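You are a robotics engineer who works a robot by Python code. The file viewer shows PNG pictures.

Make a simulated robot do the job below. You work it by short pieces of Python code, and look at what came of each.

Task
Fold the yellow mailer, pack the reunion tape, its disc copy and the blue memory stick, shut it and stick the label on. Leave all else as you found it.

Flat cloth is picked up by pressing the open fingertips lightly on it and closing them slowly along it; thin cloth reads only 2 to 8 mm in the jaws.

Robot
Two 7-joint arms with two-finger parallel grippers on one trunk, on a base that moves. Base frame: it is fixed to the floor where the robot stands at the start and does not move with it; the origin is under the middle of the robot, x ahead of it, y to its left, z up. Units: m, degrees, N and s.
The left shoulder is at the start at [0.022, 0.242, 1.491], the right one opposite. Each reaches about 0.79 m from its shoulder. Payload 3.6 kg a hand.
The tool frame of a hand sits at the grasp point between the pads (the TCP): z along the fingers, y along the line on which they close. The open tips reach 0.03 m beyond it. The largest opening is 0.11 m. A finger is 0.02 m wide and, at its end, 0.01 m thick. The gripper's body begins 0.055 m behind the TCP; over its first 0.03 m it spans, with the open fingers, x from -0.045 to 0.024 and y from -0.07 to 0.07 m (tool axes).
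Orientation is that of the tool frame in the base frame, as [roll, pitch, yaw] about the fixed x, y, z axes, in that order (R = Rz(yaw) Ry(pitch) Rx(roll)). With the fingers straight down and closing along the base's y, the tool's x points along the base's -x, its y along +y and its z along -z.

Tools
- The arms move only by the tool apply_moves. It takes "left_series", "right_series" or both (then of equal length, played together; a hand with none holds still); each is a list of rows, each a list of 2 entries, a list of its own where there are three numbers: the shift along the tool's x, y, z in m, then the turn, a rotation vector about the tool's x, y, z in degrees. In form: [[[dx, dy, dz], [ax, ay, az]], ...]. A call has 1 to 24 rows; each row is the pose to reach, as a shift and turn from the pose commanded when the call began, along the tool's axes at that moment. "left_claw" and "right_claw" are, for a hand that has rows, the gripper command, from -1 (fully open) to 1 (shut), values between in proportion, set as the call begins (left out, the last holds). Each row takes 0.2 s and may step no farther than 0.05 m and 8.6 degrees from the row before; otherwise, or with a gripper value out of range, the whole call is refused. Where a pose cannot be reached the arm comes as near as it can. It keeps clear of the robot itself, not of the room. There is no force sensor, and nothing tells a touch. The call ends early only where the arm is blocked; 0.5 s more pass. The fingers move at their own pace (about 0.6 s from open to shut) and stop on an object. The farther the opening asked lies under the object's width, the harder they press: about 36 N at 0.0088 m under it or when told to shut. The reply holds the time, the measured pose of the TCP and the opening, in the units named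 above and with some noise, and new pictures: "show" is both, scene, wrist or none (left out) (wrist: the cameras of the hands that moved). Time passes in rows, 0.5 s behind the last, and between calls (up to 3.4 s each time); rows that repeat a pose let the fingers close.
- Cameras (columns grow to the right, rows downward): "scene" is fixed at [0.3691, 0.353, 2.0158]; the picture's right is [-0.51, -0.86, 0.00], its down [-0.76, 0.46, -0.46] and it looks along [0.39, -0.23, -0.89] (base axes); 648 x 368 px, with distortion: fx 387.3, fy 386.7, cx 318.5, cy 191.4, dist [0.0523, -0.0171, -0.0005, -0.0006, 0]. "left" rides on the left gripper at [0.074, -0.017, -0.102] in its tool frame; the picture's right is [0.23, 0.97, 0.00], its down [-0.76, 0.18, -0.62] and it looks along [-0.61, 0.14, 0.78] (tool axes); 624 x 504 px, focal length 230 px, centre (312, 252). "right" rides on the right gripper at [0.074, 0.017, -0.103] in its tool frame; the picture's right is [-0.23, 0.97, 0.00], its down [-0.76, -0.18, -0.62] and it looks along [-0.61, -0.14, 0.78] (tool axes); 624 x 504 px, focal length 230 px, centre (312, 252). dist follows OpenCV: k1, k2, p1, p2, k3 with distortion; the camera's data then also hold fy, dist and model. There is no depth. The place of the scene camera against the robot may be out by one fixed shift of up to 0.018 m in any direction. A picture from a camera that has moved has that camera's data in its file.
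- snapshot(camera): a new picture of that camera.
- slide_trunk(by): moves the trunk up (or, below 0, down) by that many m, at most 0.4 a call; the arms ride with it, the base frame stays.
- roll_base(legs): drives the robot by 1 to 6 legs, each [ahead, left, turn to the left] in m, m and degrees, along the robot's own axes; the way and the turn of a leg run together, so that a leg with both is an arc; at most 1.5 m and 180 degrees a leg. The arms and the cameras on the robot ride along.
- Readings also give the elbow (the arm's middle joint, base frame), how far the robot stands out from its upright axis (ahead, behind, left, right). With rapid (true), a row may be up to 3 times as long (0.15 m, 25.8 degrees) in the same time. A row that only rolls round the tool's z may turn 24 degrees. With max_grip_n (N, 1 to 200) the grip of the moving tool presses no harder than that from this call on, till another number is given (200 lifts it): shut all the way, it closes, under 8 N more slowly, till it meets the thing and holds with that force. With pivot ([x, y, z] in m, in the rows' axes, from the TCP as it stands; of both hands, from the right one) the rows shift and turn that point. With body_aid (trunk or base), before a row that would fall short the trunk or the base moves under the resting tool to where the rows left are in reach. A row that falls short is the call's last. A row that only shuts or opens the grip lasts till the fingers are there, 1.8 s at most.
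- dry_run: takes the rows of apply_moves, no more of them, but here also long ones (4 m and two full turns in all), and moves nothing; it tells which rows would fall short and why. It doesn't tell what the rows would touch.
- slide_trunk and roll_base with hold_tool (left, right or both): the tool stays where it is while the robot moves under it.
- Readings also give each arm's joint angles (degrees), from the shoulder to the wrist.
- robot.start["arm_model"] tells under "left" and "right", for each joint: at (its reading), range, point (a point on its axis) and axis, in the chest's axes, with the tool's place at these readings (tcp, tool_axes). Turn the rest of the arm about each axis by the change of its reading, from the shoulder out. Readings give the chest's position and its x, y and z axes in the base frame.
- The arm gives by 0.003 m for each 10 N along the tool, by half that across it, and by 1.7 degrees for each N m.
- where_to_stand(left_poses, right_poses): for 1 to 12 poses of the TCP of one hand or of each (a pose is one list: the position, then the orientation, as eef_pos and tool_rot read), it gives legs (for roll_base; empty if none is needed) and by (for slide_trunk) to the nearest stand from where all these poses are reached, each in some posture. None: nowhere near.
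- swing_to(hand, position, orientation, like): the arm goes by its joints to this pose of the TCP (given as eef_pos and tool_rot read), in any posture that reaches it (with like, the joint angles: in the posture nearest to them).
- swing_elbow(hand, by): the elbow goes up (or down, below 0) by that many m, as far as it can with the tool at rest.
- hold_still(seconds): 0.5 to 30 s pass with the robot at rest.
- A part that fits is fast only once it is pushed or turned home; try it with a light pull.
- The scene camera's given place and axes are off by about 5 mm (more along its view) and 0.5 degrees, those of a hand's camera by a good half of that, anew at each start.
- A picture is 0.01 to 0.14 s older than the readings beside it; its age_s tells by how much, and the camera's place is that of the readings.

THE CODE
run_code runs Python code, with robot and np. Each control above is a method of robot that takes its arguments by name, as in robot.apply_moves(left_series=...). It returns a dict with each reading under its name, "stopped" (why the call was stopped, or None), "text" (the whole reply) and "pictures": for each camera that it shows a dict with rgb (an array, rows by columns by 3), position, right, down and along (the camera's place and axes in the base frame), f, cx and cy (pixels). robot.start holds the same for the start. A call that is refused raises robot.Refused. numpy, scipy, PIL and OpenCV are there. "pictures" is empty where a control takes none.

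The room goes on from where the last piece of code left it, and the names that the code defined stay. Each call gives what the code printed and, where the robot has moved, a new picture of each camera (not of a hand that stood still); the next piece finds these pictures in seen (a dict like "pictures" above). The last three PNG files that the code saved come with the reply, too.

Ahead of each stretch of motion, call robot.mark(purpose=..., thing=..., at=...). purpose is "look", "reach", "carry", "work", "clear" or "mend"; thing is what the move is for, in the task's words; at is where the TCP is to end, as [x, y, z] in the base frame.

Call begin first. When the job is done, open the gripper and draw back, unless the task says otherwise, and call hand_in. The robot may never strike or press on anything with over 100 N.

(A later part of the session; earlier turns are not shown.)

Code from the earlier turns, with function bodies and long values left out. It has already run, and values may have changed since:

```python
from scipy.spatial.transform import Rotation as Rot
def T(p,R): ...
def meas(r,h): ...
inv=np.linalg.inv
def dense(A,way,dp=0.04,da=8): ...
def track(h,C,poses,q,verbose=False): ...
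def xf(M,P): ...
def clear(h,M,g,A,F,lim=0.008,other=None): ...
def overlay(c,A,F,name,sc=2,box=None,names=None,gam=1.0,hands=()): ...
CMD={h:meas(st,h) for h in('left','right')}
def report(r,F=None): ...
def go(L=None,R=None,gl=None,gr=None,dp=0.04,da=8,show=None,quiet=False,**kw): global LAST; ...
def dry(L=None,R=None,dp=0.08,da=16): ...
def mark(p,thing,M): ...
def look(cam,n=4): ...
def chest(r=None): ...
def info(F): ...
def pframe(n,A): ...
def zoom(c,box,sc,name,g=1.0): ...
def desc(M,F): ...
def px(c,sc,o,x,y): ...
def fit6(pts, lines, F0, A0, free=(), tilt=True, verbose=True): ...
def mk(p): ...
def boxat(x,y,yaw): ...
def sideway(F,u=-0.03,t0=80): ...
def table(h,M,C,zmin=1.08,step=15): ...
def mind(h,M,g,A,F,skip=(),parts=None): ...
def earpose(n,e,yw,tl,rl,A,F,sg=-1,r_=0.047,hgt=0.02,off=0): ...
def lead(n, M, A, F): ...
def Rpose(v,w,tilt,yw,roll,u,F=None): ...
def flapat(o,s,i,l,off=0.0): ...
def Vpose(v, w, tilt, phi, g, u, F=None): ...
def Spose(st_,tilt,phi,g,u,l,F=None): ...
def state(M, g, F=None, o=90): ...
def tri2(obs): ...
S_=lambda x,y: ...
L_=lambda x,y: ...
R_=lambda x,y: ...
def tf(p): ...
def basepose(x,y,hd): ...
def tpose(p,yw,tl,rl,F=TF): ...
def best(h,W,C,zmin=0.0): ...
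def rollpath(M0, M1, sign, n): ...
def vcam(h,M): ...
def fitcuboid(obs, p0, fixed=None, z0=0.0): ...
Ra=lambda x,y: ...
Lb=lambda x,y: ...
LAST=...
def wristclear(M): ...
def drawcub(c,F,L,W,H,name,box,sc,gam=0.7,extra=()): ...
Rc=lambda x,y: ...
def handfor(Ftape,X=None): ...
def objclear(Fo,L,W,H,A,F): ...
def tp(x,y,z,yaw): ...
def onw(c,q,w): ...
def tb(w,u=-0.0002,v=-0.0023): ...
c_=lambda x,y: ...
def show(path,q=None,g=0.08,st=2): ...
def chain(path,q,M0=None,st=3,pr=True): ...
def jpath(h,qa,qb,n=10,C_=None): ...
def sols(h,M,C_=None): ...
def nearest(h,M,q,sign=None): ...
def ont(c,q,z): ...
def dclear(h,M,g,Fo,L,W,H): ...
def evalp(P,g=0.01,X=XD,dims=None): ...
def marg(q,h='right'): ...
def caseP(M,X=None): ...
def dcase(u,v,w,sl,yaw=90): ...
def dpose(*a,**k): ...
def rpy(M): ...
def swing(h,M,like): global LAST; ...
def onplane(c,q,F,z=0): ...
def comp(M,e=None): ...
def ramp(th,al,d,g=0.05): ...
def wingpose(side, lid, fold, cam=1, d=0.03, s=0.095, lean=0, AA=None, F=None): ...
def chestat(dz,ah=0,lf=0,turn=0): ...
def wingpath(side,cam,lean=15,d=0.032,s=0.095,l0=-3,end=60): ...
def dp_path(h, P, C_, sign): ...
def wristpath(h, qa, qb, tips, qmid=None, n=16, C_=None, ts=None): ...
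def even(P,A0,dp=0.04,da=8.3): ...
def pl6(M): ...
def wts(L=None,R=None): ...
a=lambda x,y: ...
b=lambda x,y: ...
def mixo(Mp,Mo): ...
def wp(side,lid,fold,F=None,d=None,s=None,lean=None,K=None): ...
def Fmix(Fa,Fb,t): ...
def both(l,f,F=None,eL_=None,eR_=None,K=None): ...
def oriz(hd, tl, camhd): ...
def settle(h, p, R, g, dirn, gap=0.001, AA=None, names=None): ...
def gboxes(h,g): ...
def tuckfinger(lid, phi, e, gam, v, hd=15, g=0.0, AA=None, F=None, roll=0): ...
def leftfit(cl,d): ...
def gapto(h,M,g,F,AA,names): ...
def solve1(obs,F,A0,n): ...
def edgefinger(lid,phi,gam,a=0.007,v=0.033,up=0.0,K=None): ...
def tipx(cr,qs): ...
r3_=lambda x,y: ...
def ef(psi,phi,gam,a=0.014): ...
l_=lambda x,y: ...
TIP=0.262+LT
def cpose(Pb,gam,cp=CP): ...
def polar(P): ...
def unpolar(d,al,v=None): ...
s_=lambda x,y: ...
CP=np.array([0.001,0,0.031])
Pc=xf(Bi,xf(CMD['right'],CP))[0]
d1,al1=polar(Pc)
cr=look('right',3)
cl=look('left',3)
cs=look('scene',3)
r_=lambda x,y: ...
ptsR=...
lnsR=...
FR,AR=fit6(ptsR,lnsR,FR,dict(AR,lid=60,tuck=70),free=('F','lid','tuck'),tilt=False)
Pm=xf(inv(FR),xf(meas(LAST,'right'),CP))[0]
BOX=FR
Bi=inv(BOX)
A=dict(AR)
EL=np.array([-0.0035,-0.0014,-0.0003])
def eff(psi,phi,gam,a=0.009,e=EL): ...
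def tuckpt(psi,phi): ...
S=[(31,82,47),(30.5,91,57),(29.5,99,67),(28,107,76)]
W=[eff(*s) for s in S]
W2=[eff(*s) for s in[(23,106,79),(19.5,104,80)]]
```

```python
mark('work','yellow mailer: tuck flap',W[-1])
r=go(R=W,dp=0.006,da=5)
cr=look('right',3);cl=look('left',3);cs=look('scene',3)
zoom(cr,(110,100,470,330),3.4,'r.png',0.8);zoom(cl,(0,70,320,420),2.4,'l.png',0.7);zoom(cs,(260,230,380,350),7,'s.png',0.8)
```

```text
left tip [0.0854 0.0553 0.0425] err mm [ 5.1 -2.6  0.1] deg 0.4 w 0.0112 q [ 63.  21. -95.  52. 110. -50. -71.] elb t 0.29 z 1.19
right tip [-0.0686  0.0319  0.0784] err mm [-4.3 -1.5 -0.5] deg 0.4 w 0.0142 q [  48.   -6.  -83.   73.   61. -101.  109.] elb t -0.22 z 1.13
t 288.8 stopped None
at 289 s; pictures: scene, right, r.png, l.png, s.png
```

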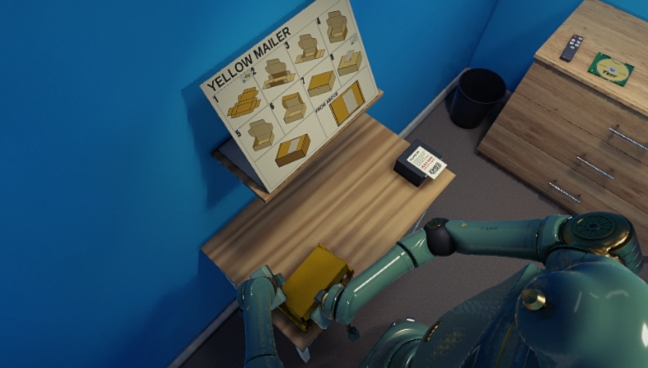

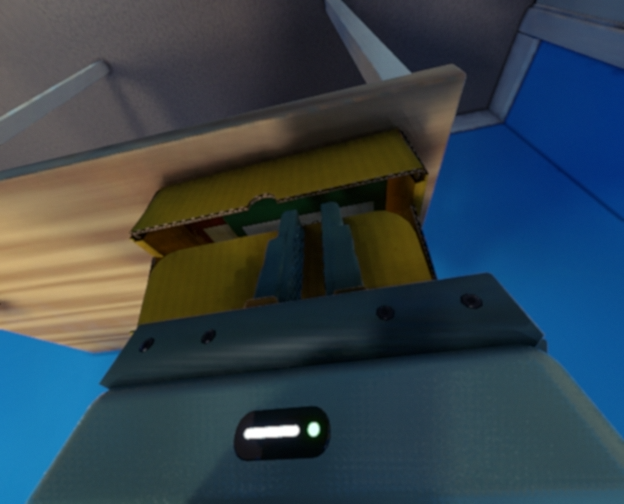

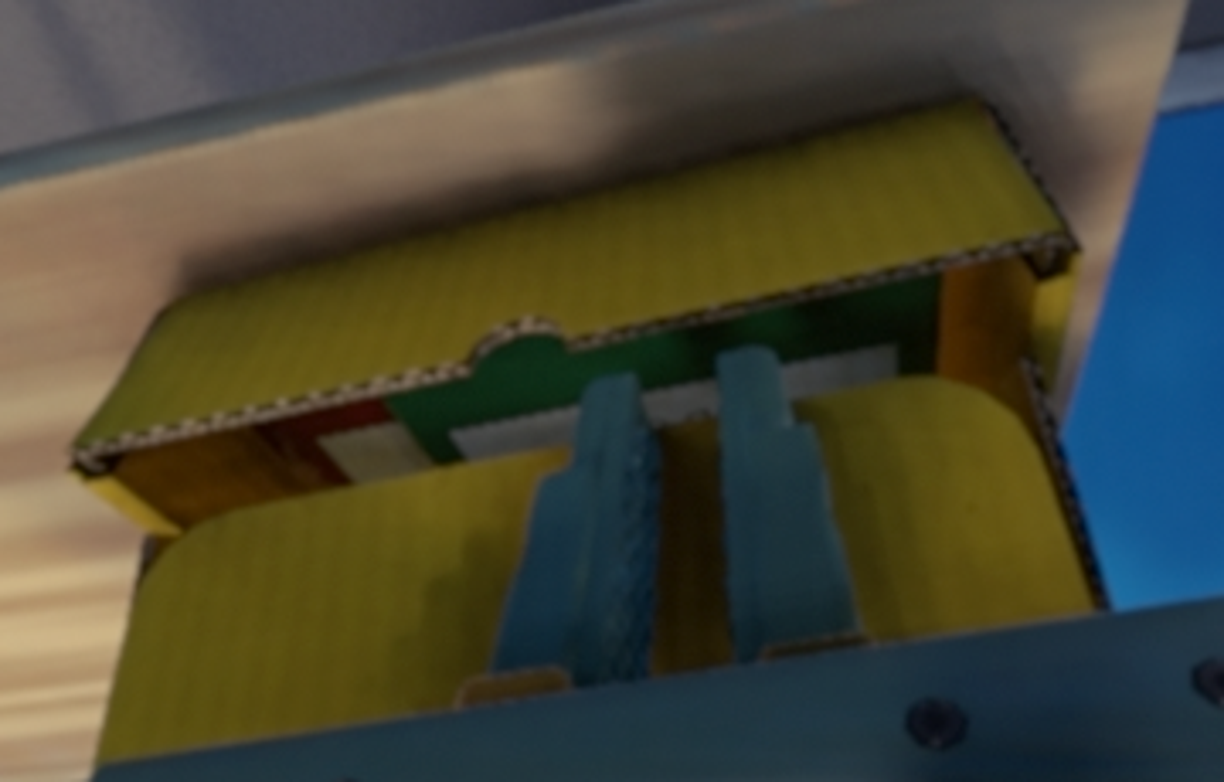

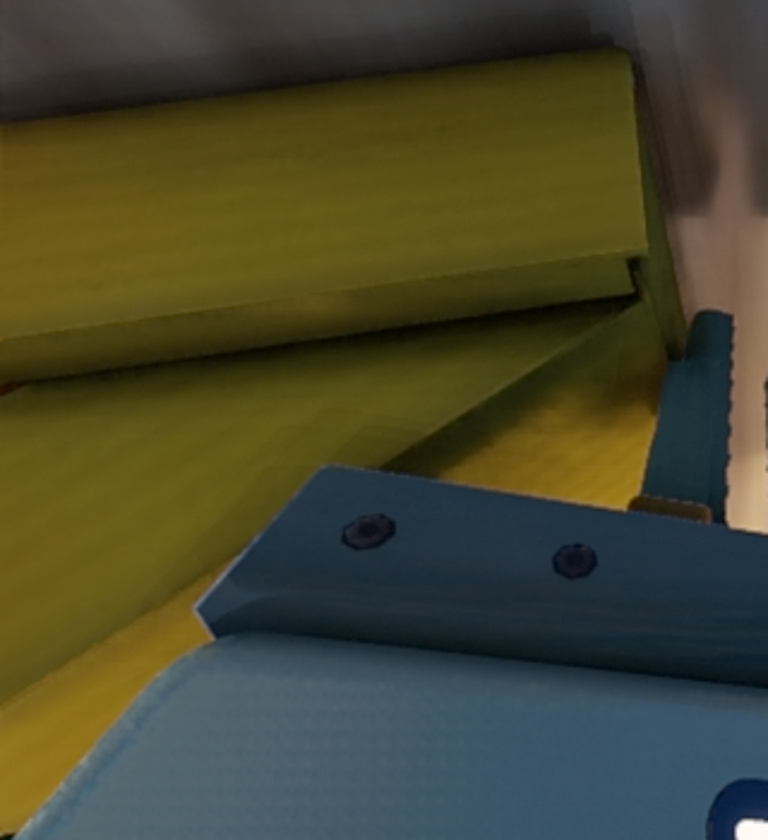

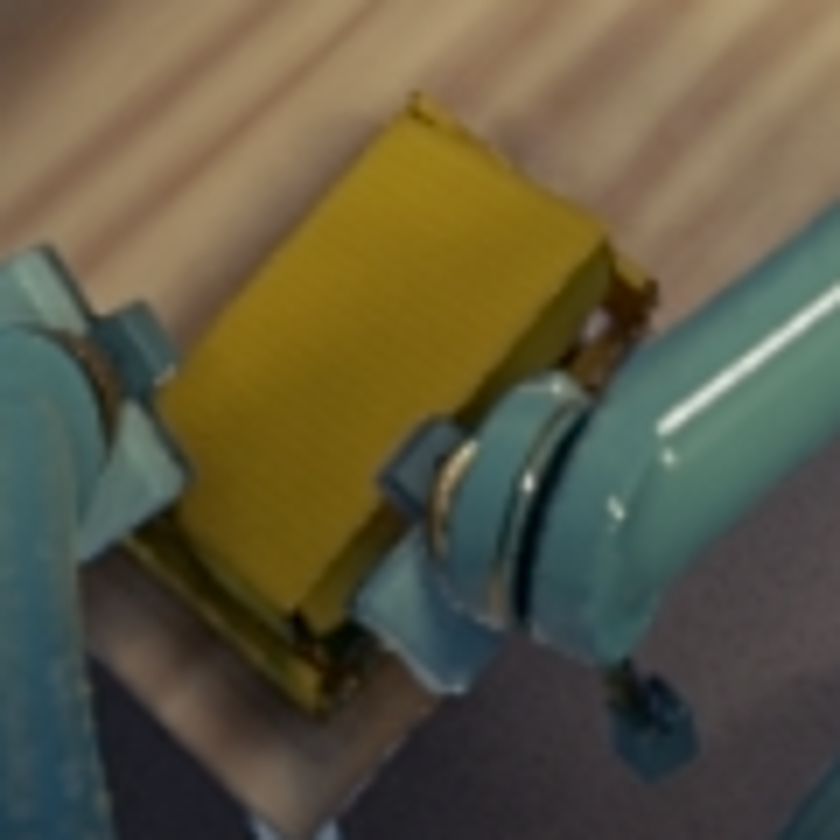

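```python
r_=lambda x,y:px(cr,3.4,(110,100),x,y)
s_=lambda x,y:px(cs,7,(260,230),x,y)
ptsR=[(cr,r_(163,310),'oR',(-0.0685,-0.11,-0.0012)),(cr,r_(980,98),'oL',(-0.0685,0.11,-0.0012)),(cr,r_(68,462),'oR',(-0.0685,-0.173,-0.0012)),(cr,r_(1084,248),'oL',(-0.0685,0.173,-0.0012))]
lnsR=[(cr,r_(*q),'F',(-0.1285,-0.1,0),(-0.1285,0.1,0)) for q in[(250,414),(430,377),(700,316),(950,262)]]+[(cr,r_(*q),'tuck',(TIP,-0.1,-0.0012),(TIP,0.1,-0.0012)) for q in[(260,505),(500,458),(850,390)]]
lnsR+=[(cr,r_(*q),'tuck',(0.262,-0.095,-0.0012),(0.3,-0.094,-0.0012)) for q in[(131,630),(99,755)]]+[(cr,r_(*q),'tuck',(0.262,0.095,-0.0012),(0.3,0.094,-0.0012)) for q in[(1050,490),(1092,605)]]
FR,AR=fit6(ptsR,lnsR,BOX,dict(A,lid=60,tuck=105),free=('F','lid','tuck'),tilt=False);info(FR)
overlay(cr,AR,FR,'r.png',3.4,(110,100,470,330),gam=0.8)
Mm=meas(LAST,'right');G=FR@pframe('tuck',AR)
print('A in tuck frame',xf(inv(G)@Mm,[-0.01,0,0.03])[0]-[TIP,0,0],'A box',xf(inv(FR)@Mm,[[-0.01,0,0.03],[0.01,0,0.03]]))
print('tip',xf(pframe('tuck',AR),[TIP,0.03,-0.0012])[0],'wall top',xf(pframe('F',AR),[[-0.1285,0.03,0.0012],[-0.1285,0.03,-0.0012]]))
# lid angle from the scene camera
ptsS=[(cs,s_(606,238),'lid',(0.262,-0.099,-0.0012)),(cs,s_(292,612),'lid',(0.262,0.099,-0.0012)),(cs,s_(410,115),'lid',(0.13,-0.099,-0.0012)),(cs,s_(416,92),'sR',(0.066,-0.173,-0.0012)),(cs,s_(657,288),'oR',(-0.0685,-0.173,-0.0012))]
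FS,AS=fit6(ptsS,[],BOX,dict(A,lid=60,tuck=105),free=('lid',),tilt=False)
l_=lambda x,y:px(cl,2.4,(0,70),x,y)
sc_=3.2/2.4
pl,ll=leftfit(cl,[np.array(q)*sc_ for q in[(628,49),(646,255),(634,294),(0,124),(0,338),(0,707),(420,450),(636,130),(665,335)]])
FL,AL=fit6(pl,ll[:4],BOX,dict(A,lid=60,tuck=105),free=('lid',),tilt=True)
```

```text
shift mm [-0.3 -0.2 -0. ] yaw/rx/ry [ 0.57 -0.   -0.  ] {'F': 84.8, 'lid': 60.0, 'tuck': 110.0} res [ 2.5 -2.4  0.5  0.1 -0.5  3.2  1.   0.4 -0.7  0.2 -0.1  0.4 -0.9 -0.5  0.5  1.1  1.9  0.5 -0.2]
yaw 18.7 centre in table frame [ 0.1047 -0.153   0.0008]
A in tuck frame [-0.0065  0.0327 -0.0036] A box [[-0.0582  0.0327  0.0808]
 [-0.0777  0.0328  0.076 ]]
tip [-0.057  0.03   0.074] wall top [[-0.0704  0.03    0.0604]
 [-0.0728  0.03    0.0602]]
shift mm [-3.1  5.1 -0. ] yaw/rx/ry [0.25 0.   0.  ] {'lid': 59.9} res [ 0.9 -0.5 -0.6  0.5 -1.3 -0.3  0.8  0.2  0.2  0. ]
shift mm [ 0.   0.2 -3.3] yaw/rx/ry [-0.34  1.96  0.5 ] {'lid': 60.2} res [ 0.1  0.2  0.3 -1.6 -0.3  1.7  0.1 -0.1  0.1 -0.3]
at 289 s; pictures: r.png
```

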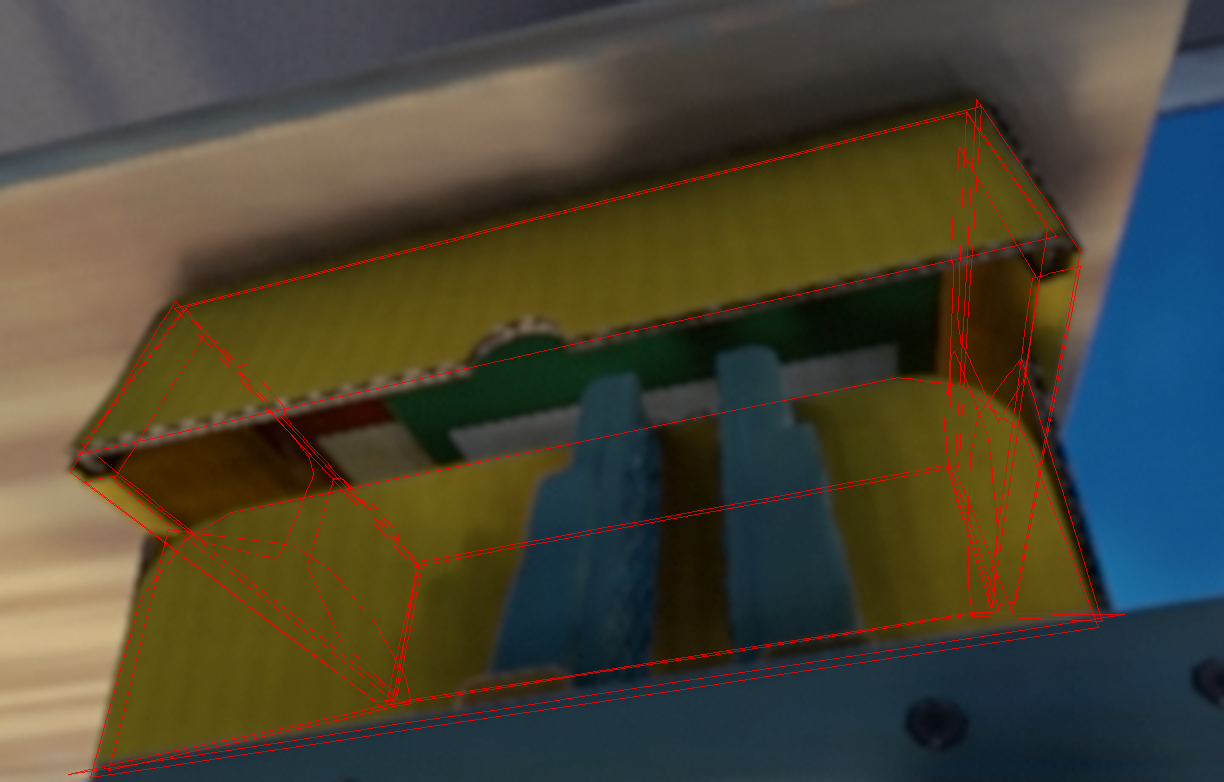

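```python
A.update(lid=60,tuck=108,F=85)
AE=np.array([-0.01,0,0.03])
Ac=xf(Bi,xf(CMD['right'],AE))[0];print(Ac)
EL=np.array([-0.004,-0.0015,-0.0005])
WR=[comp(cpose([u,0.032,w],g,AE),EL) for u,w,g in[(-0.0595,0.075,81),(-0.061,0.067,86),(-0.0625,0.0585,88)]]
dry(R=WR)
print(desc(CMD['left'],BOX))
```

```text
[-0.0546  0.0334  0.0813]
3 rows: every row is in reach
tip [0.08  0.058 0.042] tilt 24 head -74 xaxis [ 0.31  0.89 -0.34]
at 289 s; pictures: scene
```

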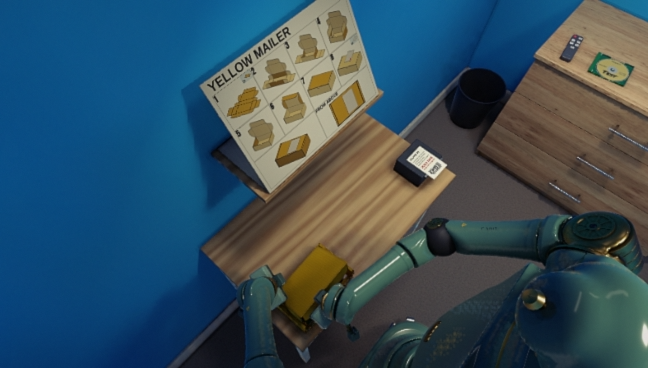

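```python
def lidpress(psi,rr,v,R,g=0.0,up=0.0,F=None):
    F=BOX if F is None else F
    AA=dict(A,lid=180-A['K']-psi);G=F@pframe('lid',AA);n=-G[:3,2];hy=g/2+0.008
    cs_=np.array([[sx*0.01,sy*hy,0.03] for sx in(-1,1) for sy in(-1,1)])@R.T
    P=xf(G,[0.13+rr,v,-0.0012])[0];p=P-R@np.array([0,0,0.03])
    p=p+n*(up-min((p+c-P)@n for c in cs_))
    return T(p,R),AA
for hd,tl,cam in[(-74,24,74),(-90,30,90),(-100,32,80),(-110,35,70)]:
    R=BOX[:3,:3]@oriz(hd,tl,cam)
    for rr in(0.06,0.08):
        o=[]
        for psi in(30,16):
            M,AA=lidpress(psi,rr,0.062,R);AA['tuck']=105
            o.append(clear('left',M,0.0,AA,BOX,other=('right',WR[-1],0.014)))
        print(hd,tl,cam,rr,desc(M,BOX),o)
```

```text
-74 24 74 0.06 tip [0.011 0.062 0.085] tilt 24 head -74 xaxis [ 0.33  0.88 -0.34] [['lid/tip- -1', 'HAND body/body -6'], ['lid/tip- -1', 'HAND body/body -13']]
-74 24 74 0.08 tip [-0.008  0.062  0.09 ] tilt 24 head -74 xaxis [ 0.33  0.88 -0.34] [['lid/tip- -2', 'HAND body/body2 -8'], ['lid/tip- -1', 'HAND block/body2 -13']]
-90 30 90 0.06 tip [0.011 0.062 0.085] tilt 30 head -90 xaxis [ 0.    0.87 -0.5 ] [['lid/tip- -2', 'HAND body/body2 -6'], ['lid/tip- -1', 'HAND body/body -9']]
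-90 30 90 0.08 tip [-0.008  0.062  0.091] tilt 30 head -90 xaxis [ 0.    0.87 -0.5 ] [['lid/tip- -1', 'HAND body/body2 -11'], ['lid/tip- -0', 'HAND body/body2 -4']]
-100 32 80 0.06 tip [0.011 0.062 0.085] tilt 32 head -100 xaxis [ 0.15  0.84 -0.53] [['lid/tip- -1', 'HAND body/body2 4'], ['lid/tip- -1', 'HAND body/body -4']]
-100 32 80 0.08 tip [-0.008  0.062  0.091] tilt 32 head -100 xaxis [ 0.15  0.84 -0.53] [['lid/tip- -1', 'HAND body/body2 2'], ['lid/tip- -0', 'HAND body/body2 -0']]
-110 35 70 0.06 tip [0.011 0.062 0.085] tilt 35 head -110 xaxis [ 0.28  0.77 -0.57] [['lid/tip- -1', 'HAND body/body 16'], ['lid/tip- -0', 'HAND body/body 9']]
-110 35 70 0.08 tip [-0.008  0.062  0.091] tilt 35 head -110 xaxis [ 0.28  0.77 -0.57] [['lid/tip- -1', 'HAND body/body2 15'], ['lid/tip- -0', 'HAND body/body 5']]
at 289 s; pictures: none, as the robot has not moved
```

```python
qL=np.array(LAST['left_joint angles']);C=chest()
for hd,tl,cam in[(-80,40,80),(-90,42,85),(-100,42,80),(-90,50,85)]:
    R=BOX[:3,:3]@oriz(hd,tl,cam)
    for rr in(0.07,0.085):
        o=[];P=[]
        for psi in(30,16):
            M,AA=lidpress(psi,rr,0.078,R);AA['tuck']=105;P.append(M)
            o.append(clear('left',M,0.0,AA,BOX,other=('right',WR[-1],0.014))[1:])
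        P.append(lidpress(0,rr,0.078,R)[0])
        Q,w=track('left',C,dense(CMD['left'],P,0.03,6),qL)
        print(hd,tl,cam,rr,desc(M,BOX),o,round(w,4),Q[-1].round())
```

```text
-80 40 80 0.07 tip [0.002 0.078 0.09 ] tilt 40 head -80 xaxis [ 0.3   0.76 -0.58] [['wL/tip- 6', 'HAND block/body2 13'], ['wL/tip- 7', 'HAND block/body 4']] 0.0 [ 54.  43. -88.  80. 116. -40. -80.]
-80 40 80 0.085 tip [-0.012  0.078  0.094] tilt 40 head -80 xaxis [ 0.3   0.76 -0.58] [['wL/tip- 6', 'HAND block/body2 8'], ['wL/tip- 7', 'HAND block/body 5']] 0.0 [ 54.  45. -90.  84. 113. -38. -78.]
-90 42 85 0.07 tip [0.002 0.078 0.09 ] tilt 42 head -90 xaxis [ 0.12  0.74 -0.66] [['wL/tip- 7', 'HAND body/body 19'], ['wL/tip- 8', 'HAND body/body 17']] 0.0 [ 54.  39. -86.  72. 129. -51. -77.]
-90 42 85 0.085 tip [-0.012  0.078  0.094] tilt 42 head -90 xaxis [ 0.12  0.74 -0.66] [['wL/tip- 7', 'HAND block/body2 18'], ['wL/tip- 8', 'HAND block/body2 11']] 0.0 [ 53.  42. -87.  76. 127. -49. -75.]
-100 42 80 0.07 tip [0.002 0.078 0.089] tilt 42 head -100 xaxis [ 0.13  0.73 -0.67] [['wL/tip- 7', 'HAND body/body 26'], ['wL/tip- 8', 'HAND body/body 22']] 0.0 [ 55.  35. -85.  63. 135. -63. -77.]
-100 42 80 0.085 tip [-0.012  0.078  0.094] tilt 42 head -100 xaxis [ 0.13  0.73 -0.67] [['wL/tip- 7', 'HAND block/body2 27'], ['wL/tip- 8', 'HAND block/body2 18']] 0.0 [ 55.  38. -87.  68. 134. -60. -76.]
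-90 50 85 0.07 tip [0.002 0.078 0.091] tilt 50 head -90 xaxis [ 0.13  0.64 -0.76] [['wL/tip- 6', 'HAND body/body 29'], ['wL/tip- 7', 'HAND block/body 24']] 0.0 [ 48.  38. -78.  66. 139. -57. -89.]
-90 50 85 0.085 tip [-0.012  0.078  0.095] tilt 50 head -90 xaxis [ 0.13  0.64 -0.76] [['wL/tip- 6', 'HAND block/body2 27'], ['wL/tip- 7', 'HAND block/body 16']] 0.0 [ 47.  41. -79.  70. 138. -54. -88.]
at 289 s; pictures: none, as the robot has not moved
```

```python
mark('work','yellow mailer: tuck flap into the box',WR[-1])
r=go(R=WR,dp=0.005,da=4)
cr=look('right',3);cl=look('left',3);cs=look('scene',3)
zoom(cr,(100,110,480,330),3.2,'r.png',0.8);zoom(cl,(0,70,320,420),2.4,'l.png',0.7);zoom(cs,(260,230,380,350),7,'s.png',0.8)
```

```text
left tip [0.0849 0.0558 0.0425] err mm [ 4.6 -2.1  0.1] deg 0.4 w 0.0116 q [ 63.  21. -95.  52. 110. -50. -71.] elb t 0.29 z 1.19
right tip [-0.0697  0.0321  0.061 ] err mm [-1.2 -1.4  2.4] deg 0.5 w 0.0142 q [ 48. -11. -78.  59.  71. -99.  98.] elb t -0.20 z 1.14
t 290.4 stopped None
at 290 s; pictures: scene, right, r.png, l.png, s.png
```

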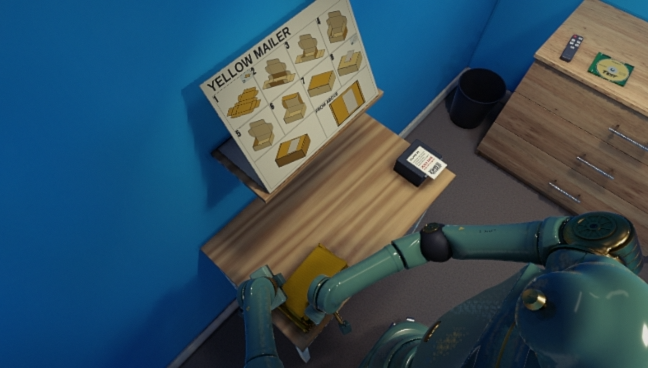

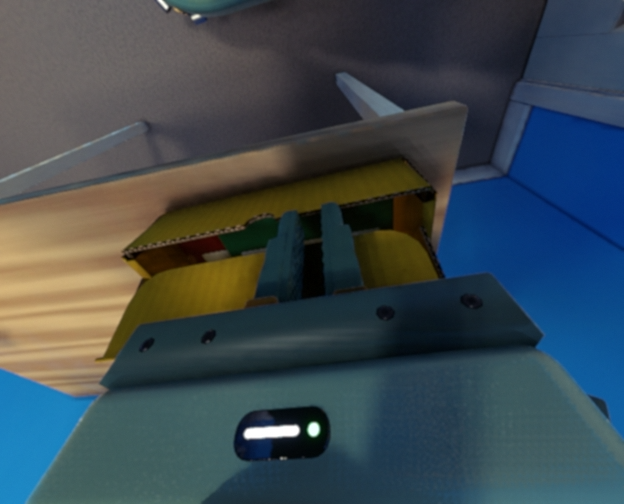

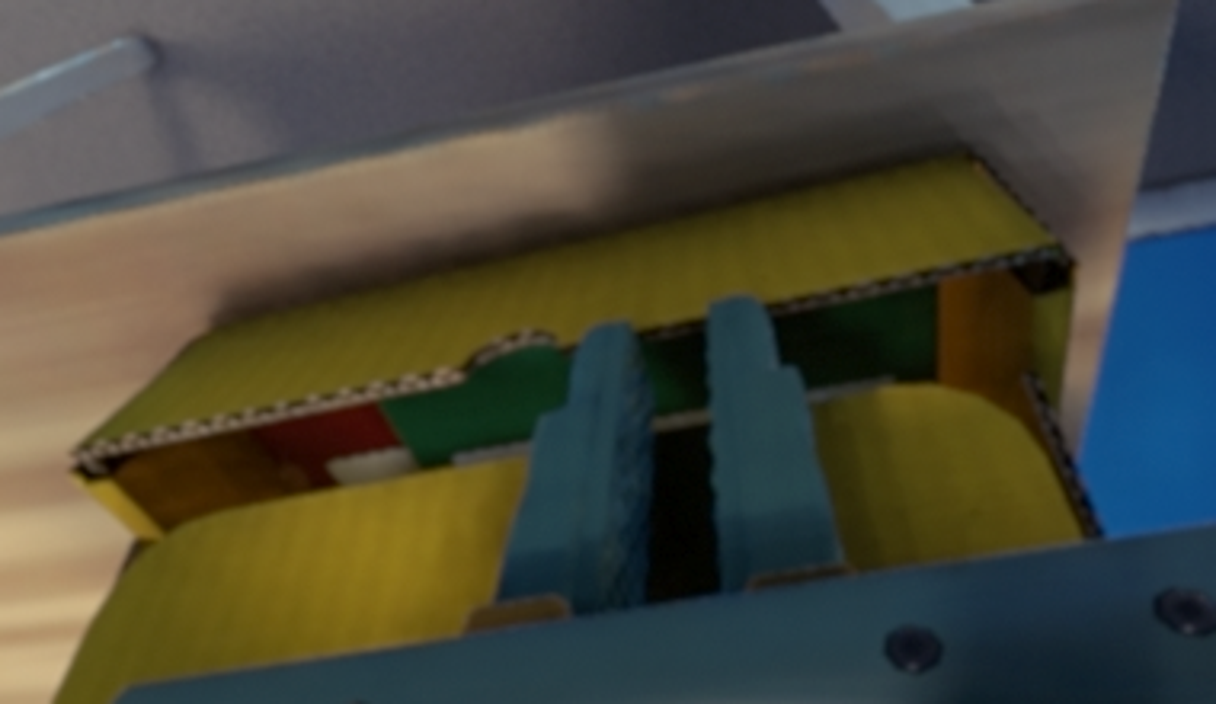

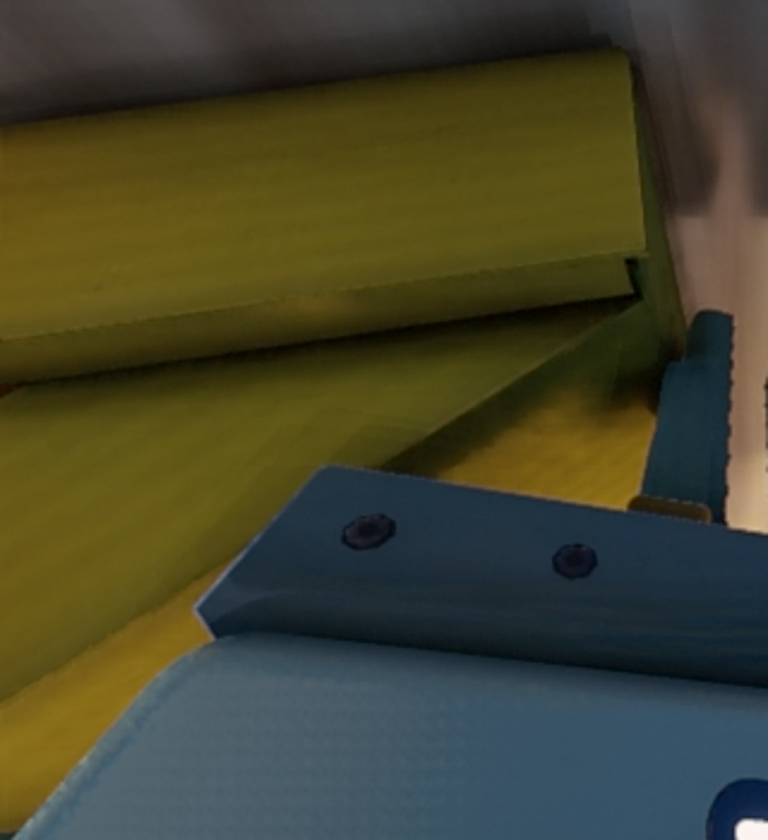

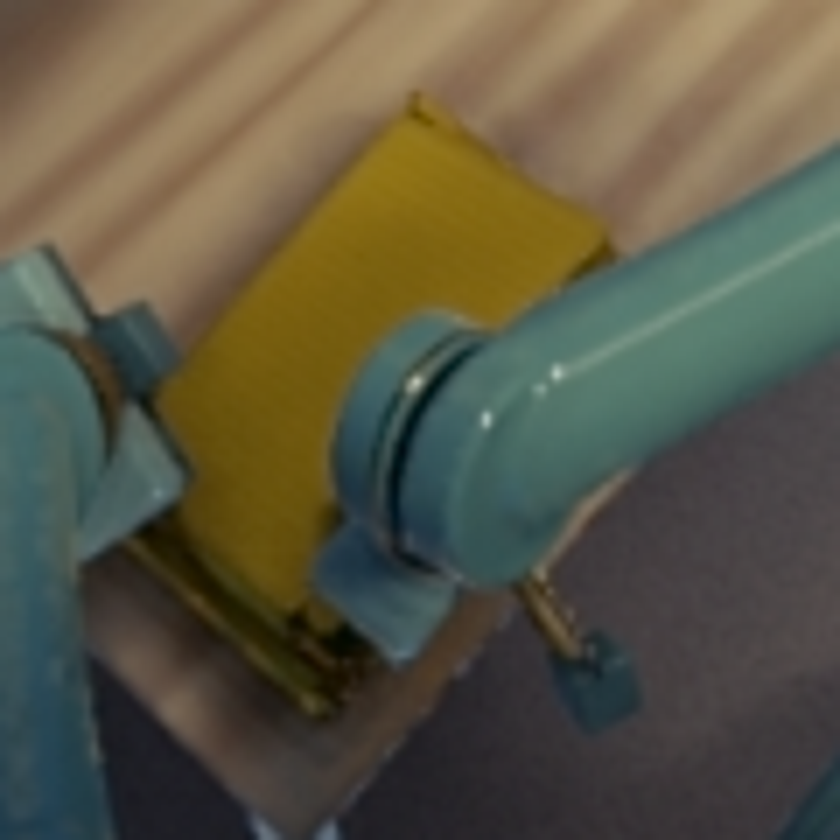

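```python
RP=BOX[:3,:3]@oriz(-95,46,82);RB0=CMD['left'][:3,:3]
def mixR(R0,R1,s): return Rot.from_rotvec(s*Rot.from_matrix(R1@R0.T).as_rotvec()).as_matrix()@R0
def tipM(P,R): return T(xf(BOX,P)[0]-R[:,2]*0.03,R)
RR=0.075;VV=0.078
WL=[tipM([0.091,0.064,0.062],mixR(RB0,RP,0.15)),tipM([0.085,0.072,0.088],mixR(RB0,RP,0.5)),tipM([0.055,0.078,0.112],mixR(RB0,RP,0.85)),lidpress(30,RR,VV,RP,up=0.016)[0],lidpress(30,RR,VV,RP,up=0.002)[0]]
WP=[lidpress(p,RR,VV,RP)[0] for p in(26,21,16)]
for M in dense(CMD['left'],WL,0.015,5): print(desc(M,BOX)[:40],clear('left',M,0.006,A,BOX,other=('right',meas(LAST,'right'),0.014)))
for M in WP: print(desc(M,BOX))
dry(L=WL+WP)
Q,w=track('left',C,dense(CMD['left'],WL+WP,0.03,6),qL);print(w,Q[-1].round())
```

```text
tip [0.086 0.061 0.052] tilt 25 head -77 ['K/tip- 1', 'lid/tip- 1']
tip [0.091 0.064 0.062] tilt 27 head -80 ['K/tip- 7', 'lid/tip- 7']
tip [0.088 0.068 0.075] tilt 31 head -85 []
tip [0.085 0.072 0.088] tilt 34 head -88 []
tip [0.075 0.074 0.096] tilt 37 head -90 []
tip [0.065 0.076 0.104] tilt 40 head -92 []
tip [0.055 0.078 0.112] tilt 42 head -94 []
tip [0.042 0.078 0.115] tilt 44 head -94 []
tip [0.028 0.078 0.119] tilt 45 head -95 ['HAND body/body 33']
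tip [0.015 0.078 0.122] tilt 46 head -95 ['HAND body/body 34']
tip [0.008 0.078 0.11 ] tilt 46 head -95 ['lid/tip- -0', 'wL/tip- 7', 'HAND body/body 28']
tip [0.004 0.078 0.104] tilt 46 head -95 xaxis [ 0.14  0.68 -0.72]
tip [0.    0.078 0.098] tilt 46 head -95 xaxis [ 0.14  0.68 -0.72]
tip [-0.003  0.078  0.092] tilt 46 head -95 xaxis [ 0.14  0.68 -0.72]
8 rows: every row is in reach
1.2235820458214264e-05 [ 53.  39. -81.  69. 135. -61. -79.]
at 290 s; pictures: scene
```

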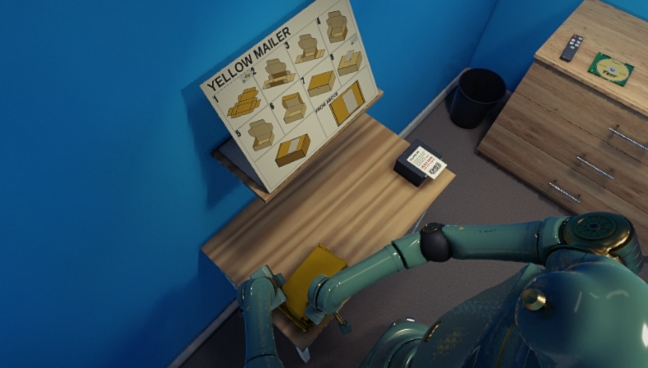

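```python
mark('reach','yellow mailer: lid',WL[-1])
r=go(L=WL,gl=0.0,dp=0.02,da=6)
cr0=cr;cr=look('right',3);cl=look('left',3);cs=look('scene',3)
zoom(cr,(100,110,480,330),3.2,'r.png',0.8);zoom(cl,(0,0,624,400),2,'l.png',0.7);zoom(cs,(240,230,380,360),6,'s.png',0.8)
```

```text
left tip [0.01   0.0747 0.109 ] err mm [ 2.  -3.3 -1. ] deg 0.3 w 0.0001 q [ 55.  39. -81.  70. 136. -62. -76.] elb t 0.38 z 1.19
right tip [-0.0699  0.0321  0.061 ] err mm [-1.4 -1.4  2.4] deg 0.4 w 0.0142 q [ 48. -11. -78.  59.  71. -99.  98.] elb t -0.19 z 1.14
t 292.8 stopped None
at 293 s; pictures: scene, left, r.png, l.png, s.png
```

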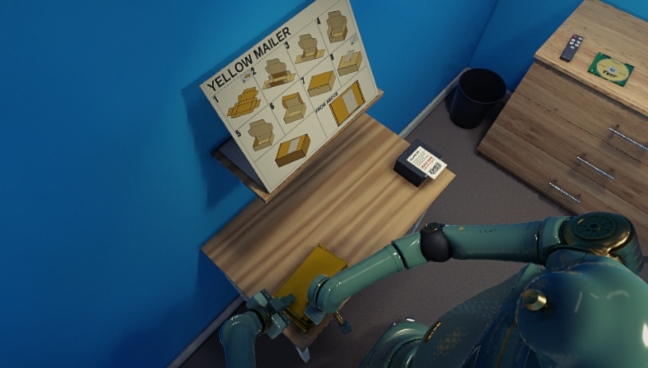

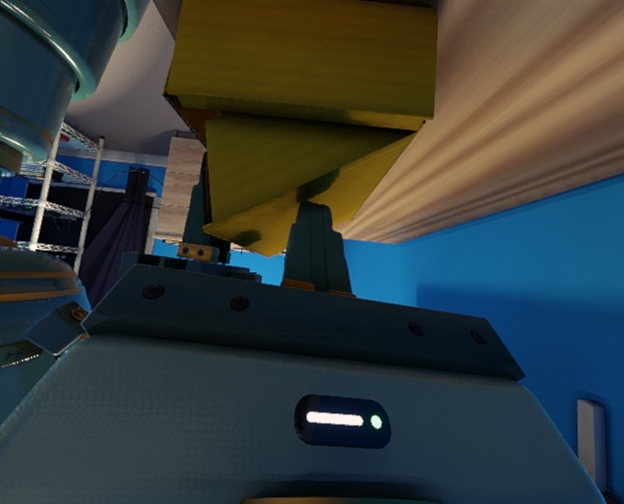

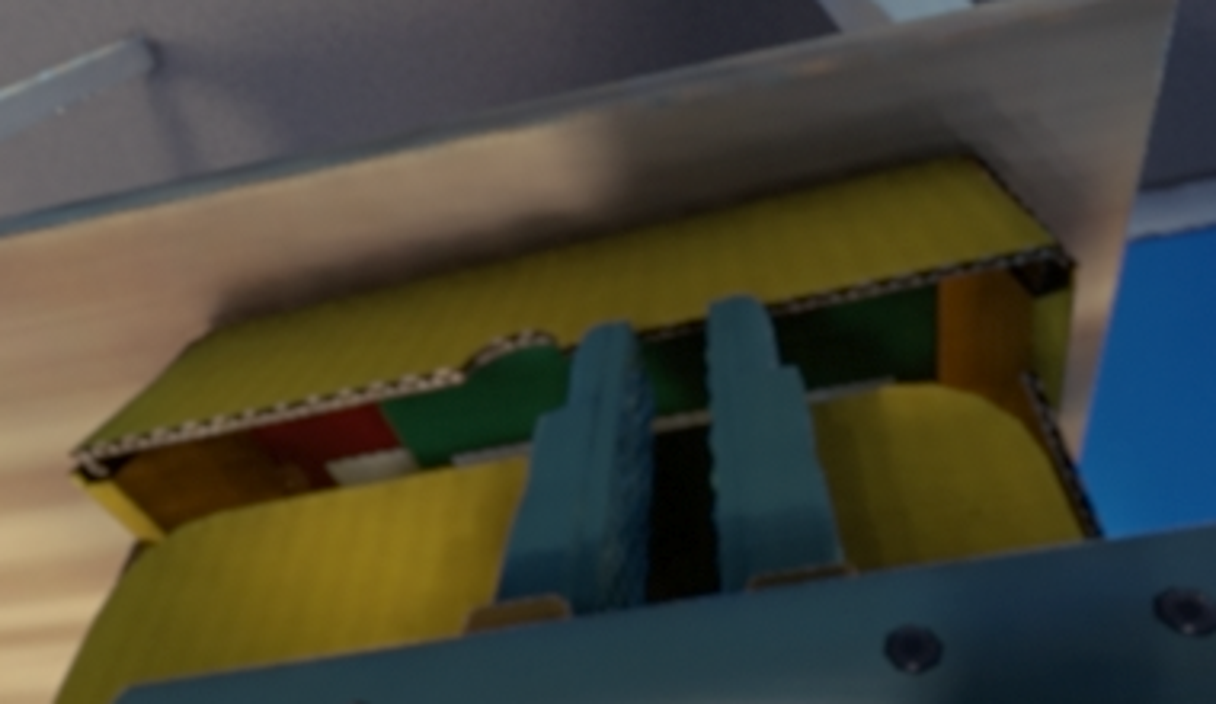

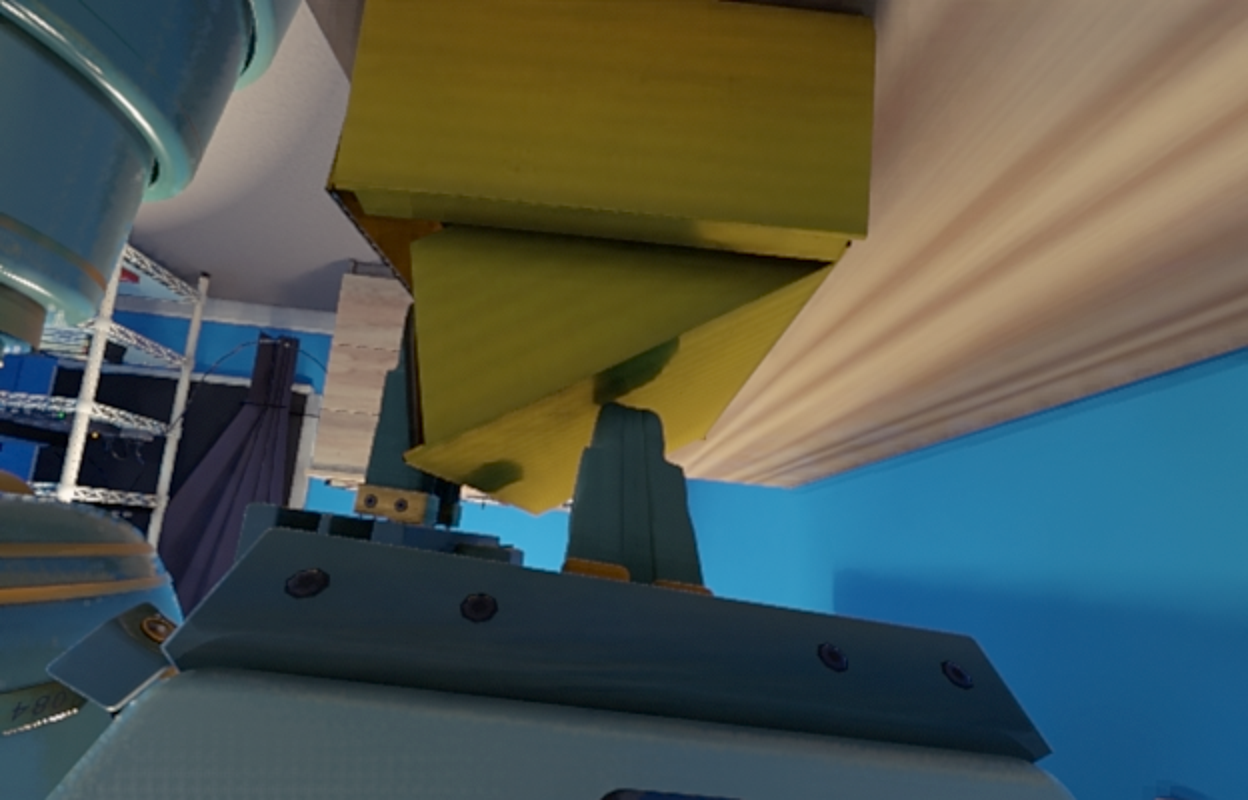

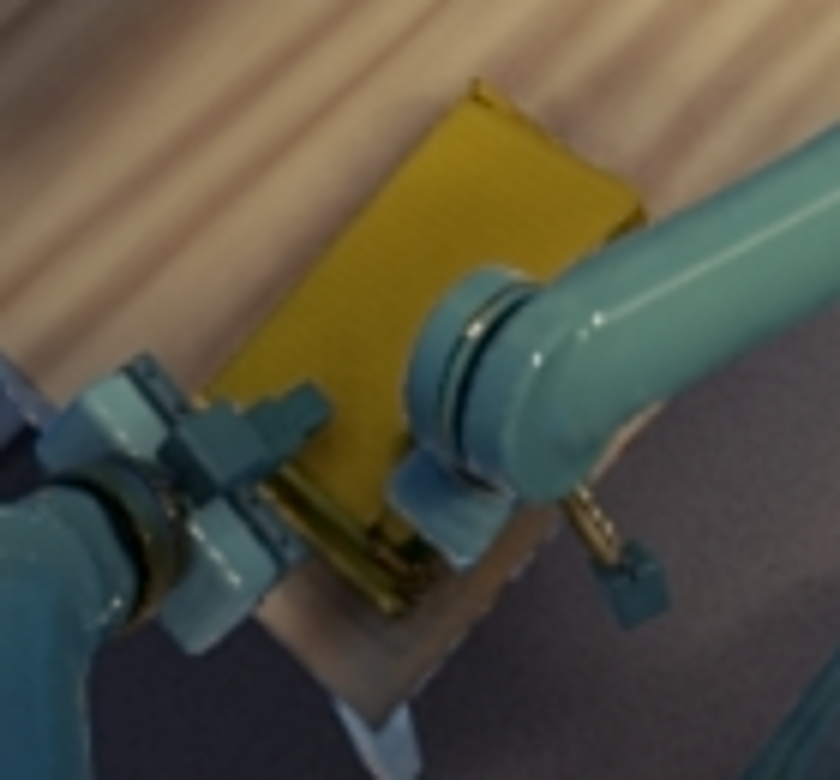

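```python
mark('work','yellow mailer: lid',WP[-1])
r=go(L=WP,dp=0.005,da=6)
cr=look('right',3);cl=look('left',3)
zoom(cr,(100,110,480,330),3.2,'r.png',0.8);zoom(cl,(120,0,480,300),3.3,'l.png',0.7)
```

```text
left tip [0.002  0.0769 0.0939] err mm [ 4.5 -1.1  2.3] deg 0.6 w 0.0001 q [ 53.  39. -80.  69. 135. -61. -79.] elb t 0.38 z 1.18
right tip [-0.0699  0.0321  0.0609] err mm [-1.4 -1.4  2.3] deg 0.5 w 0.0142 q [ 48. -11. -78.  59.  71. -99.  98.] elb t -0.20 z 1.14
t 294.3 stopped None
at 294 s; pictures: scene, left, r.png, l.png
```

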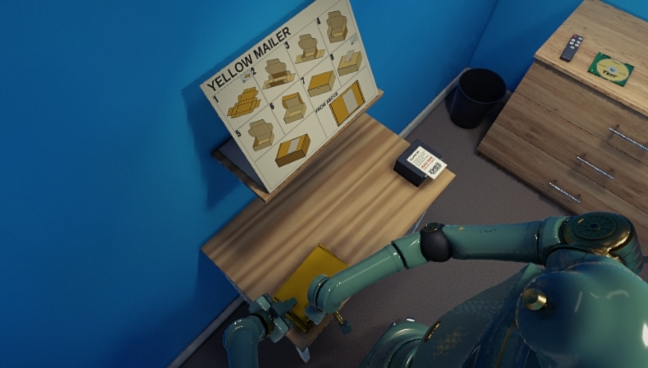

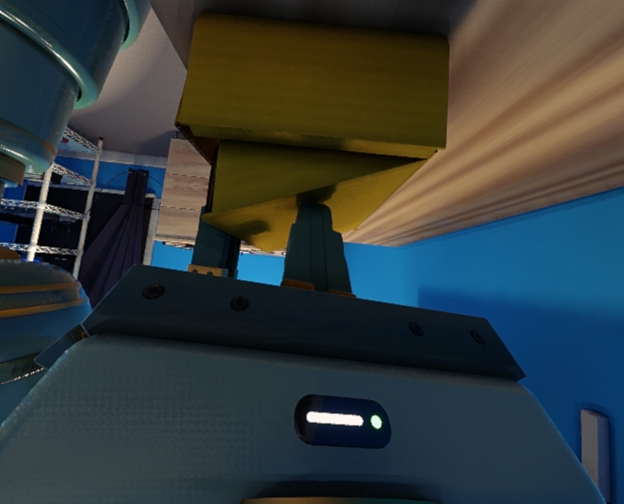

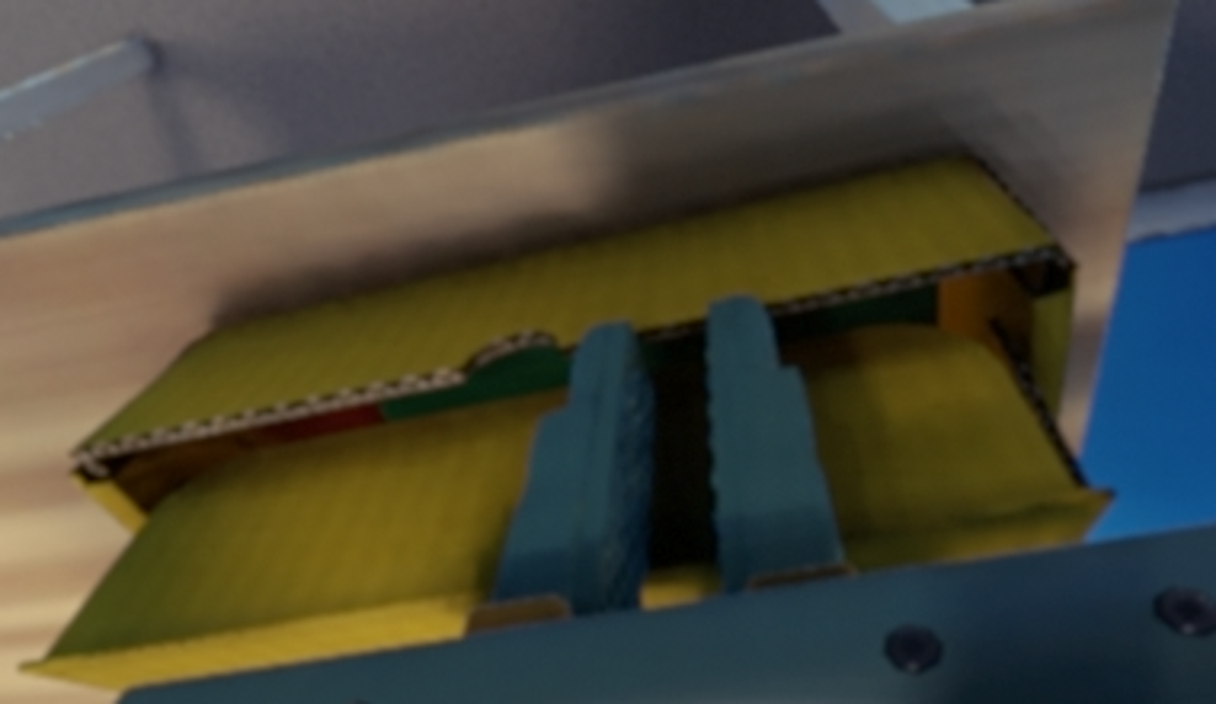

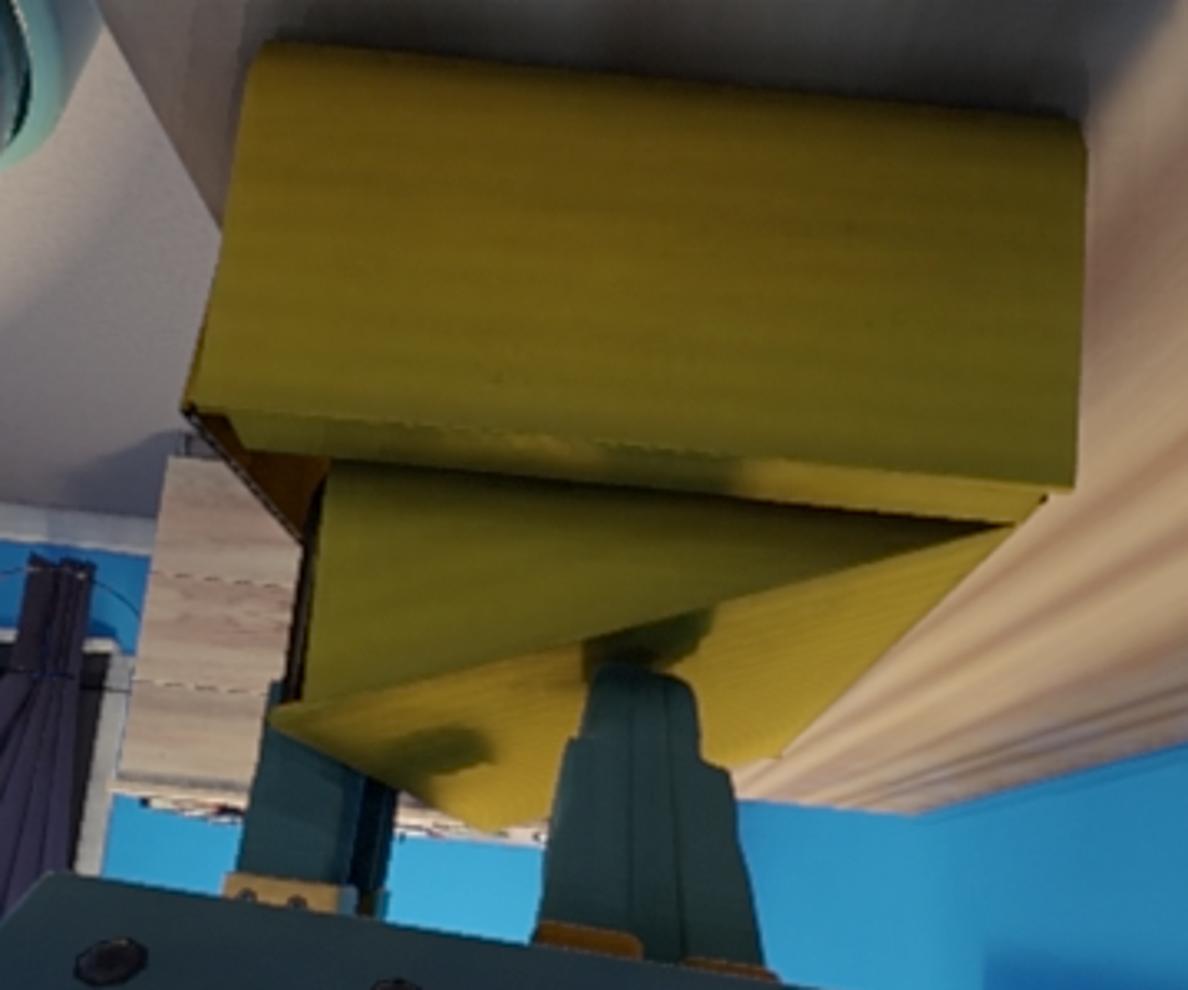

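```python
l_=lambda x,y:px(cl,3.3,(120,0),x,y)
r_=lambda x,y:px(cr,3.2,(100,110),x,y)
pl=[(cl,l_(262,42),'oL',(-0.0685,0.11,-0.0012)),(cl,l_(1085,122),'oL',(0.0685,0.11,-0.0012)),(cl,l_(1074,492),'oL',(0.0685,0.173,-0.0012)),(cl,l_(192,406),'oL',(-0.0685,0.173,-0.0012)),
    (cl,l_(272,714),'lid',(0.262,0.099,-0.0012)),(cl,l_(490,836),'lid',(0.262,-0.099,-0.0012)),(cl,l_(780,760),'lid',(0.13,-0.099,-0.0012))]
ll=[(cl,l_(*q),'lid',(0.14,0.099,-0.0012),(0.25,0.099,-0.0012)) for q in[(500,660),(800,580),(980,532)]]
FL,AL=fit6(pl,ll,BOX,dict(A,lid=69),free=('lid',),tilt=True);info(FL)
ptsR=[(cr,r_(205,333),'oR',(-0.0685,-0.11,-0.0012)),(cr,r_(972,155),'oL',(-0.0685,0.11,-0.0012)),(cr,r_(72,468),'oR',(-0.0685,-0.173,-0.0012)),(cr,r_(1076,262),'oL',(-0.0685,0.173,-0.0012)),(cr,r_(18,667),'lid',(0.262,-0.099,-0.0012)),(cr,r_(1114,493),'lid',(0.262,0.099,-0.0012))]
lnsR=[(cr,r_(*q),'F',(-0.1285,-0.1,0),(-0.1285,0.1,0)) for q in[(250,415),(430,380),(850,295),(980,268)]]+[(cr,r_(*q),'tuck',(TIP,-0.1,-0.0012),(TIP,0.1,-0.0012)) for q in[(280,446),(500,401),(850,332)]]
FR,AR=fit6(ptsR,lnsR,BOX,dict(A,lid=69,tuck=108),free=('F','lid','tuck'),tilt=False);info(FR)
print('tip',xf(pframe('tuck',AR),[TIP,0.03,-0.0012])[0],'wall top',xf(pframe('F',AR),[[-0.1285,0.03,0.0012],[-0.1285,0.03,-0.0012]]))
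print('A box',xf(inv(FR)@meas(LAST,'right'),[[-0.01,0,0.03],[0.01,0,0.03]]))
for p in (21,18,15,12,8,4,0): print(p,xf(pframe('lid',dict(A,lid=180-A['K']-p)),[0.262,0,-0.0012])[0][[0,2]],tuckpt(p,90+p-3))
```

```text
shift mm [-0.3  0.  -0.6] yaw/rx/ry [0.58 0.09 0.44] {'lid': 69.8} res [-1.3  2.  -0.1  1.9  1.1 -2.8  0.5 -2.4 -1.   0.9 -0.8 -1.5  1.5 -2.  -0.5  0.9  1.6]
yaw 18.7 centre in table frame [ 0.1047 -0.1528  0.0002]
shift mm [-1.4 -0.5 -0. ] yaw/rx/ry [ 0.46  0.   -0.  ] {'F': 84.3, 'lid': 69.7, 'tuck': 108.3} res [ 0.2 -0.3  0.1 -0.1 -2.6  2.1  3.3  1.2 -0.5  0.1 -0.7 -0.  -1.2 -0.3  0.6  0.6  0.  -0.3  0.2]
yaw 18.6 centre in table frame [ 0.1036 -0.1533  0.0008]
tip [-0.0589  0.03    0.053 ] wall top [[-0.0709  0.03    0.0604]
 [-0.0733  0.03    0.0602]]
A box [[-0.0583  0.0332  0.0613]
 [-0.0783  0.0332  0.0606]]
21 [-0.0562  0.1095] [-0.0593  0.0546]
18 [-0.0585  0.103 ] [-0.0616  0.0481]
15 [-0.0605  0.0964] [-0.0636  0.0414]
12 [-0.0621  0.0896] [-0.0652  0.0347]
8 [-0.0637  0.0806] [-0.0668  0.0257]
4 [-0.0647  0.0714] [-0.0677  0.0165]
0 [-0.065   0.0622] [-0.0681  0.0073]
at 294 s; pictures: none, as the robot has not moved
```

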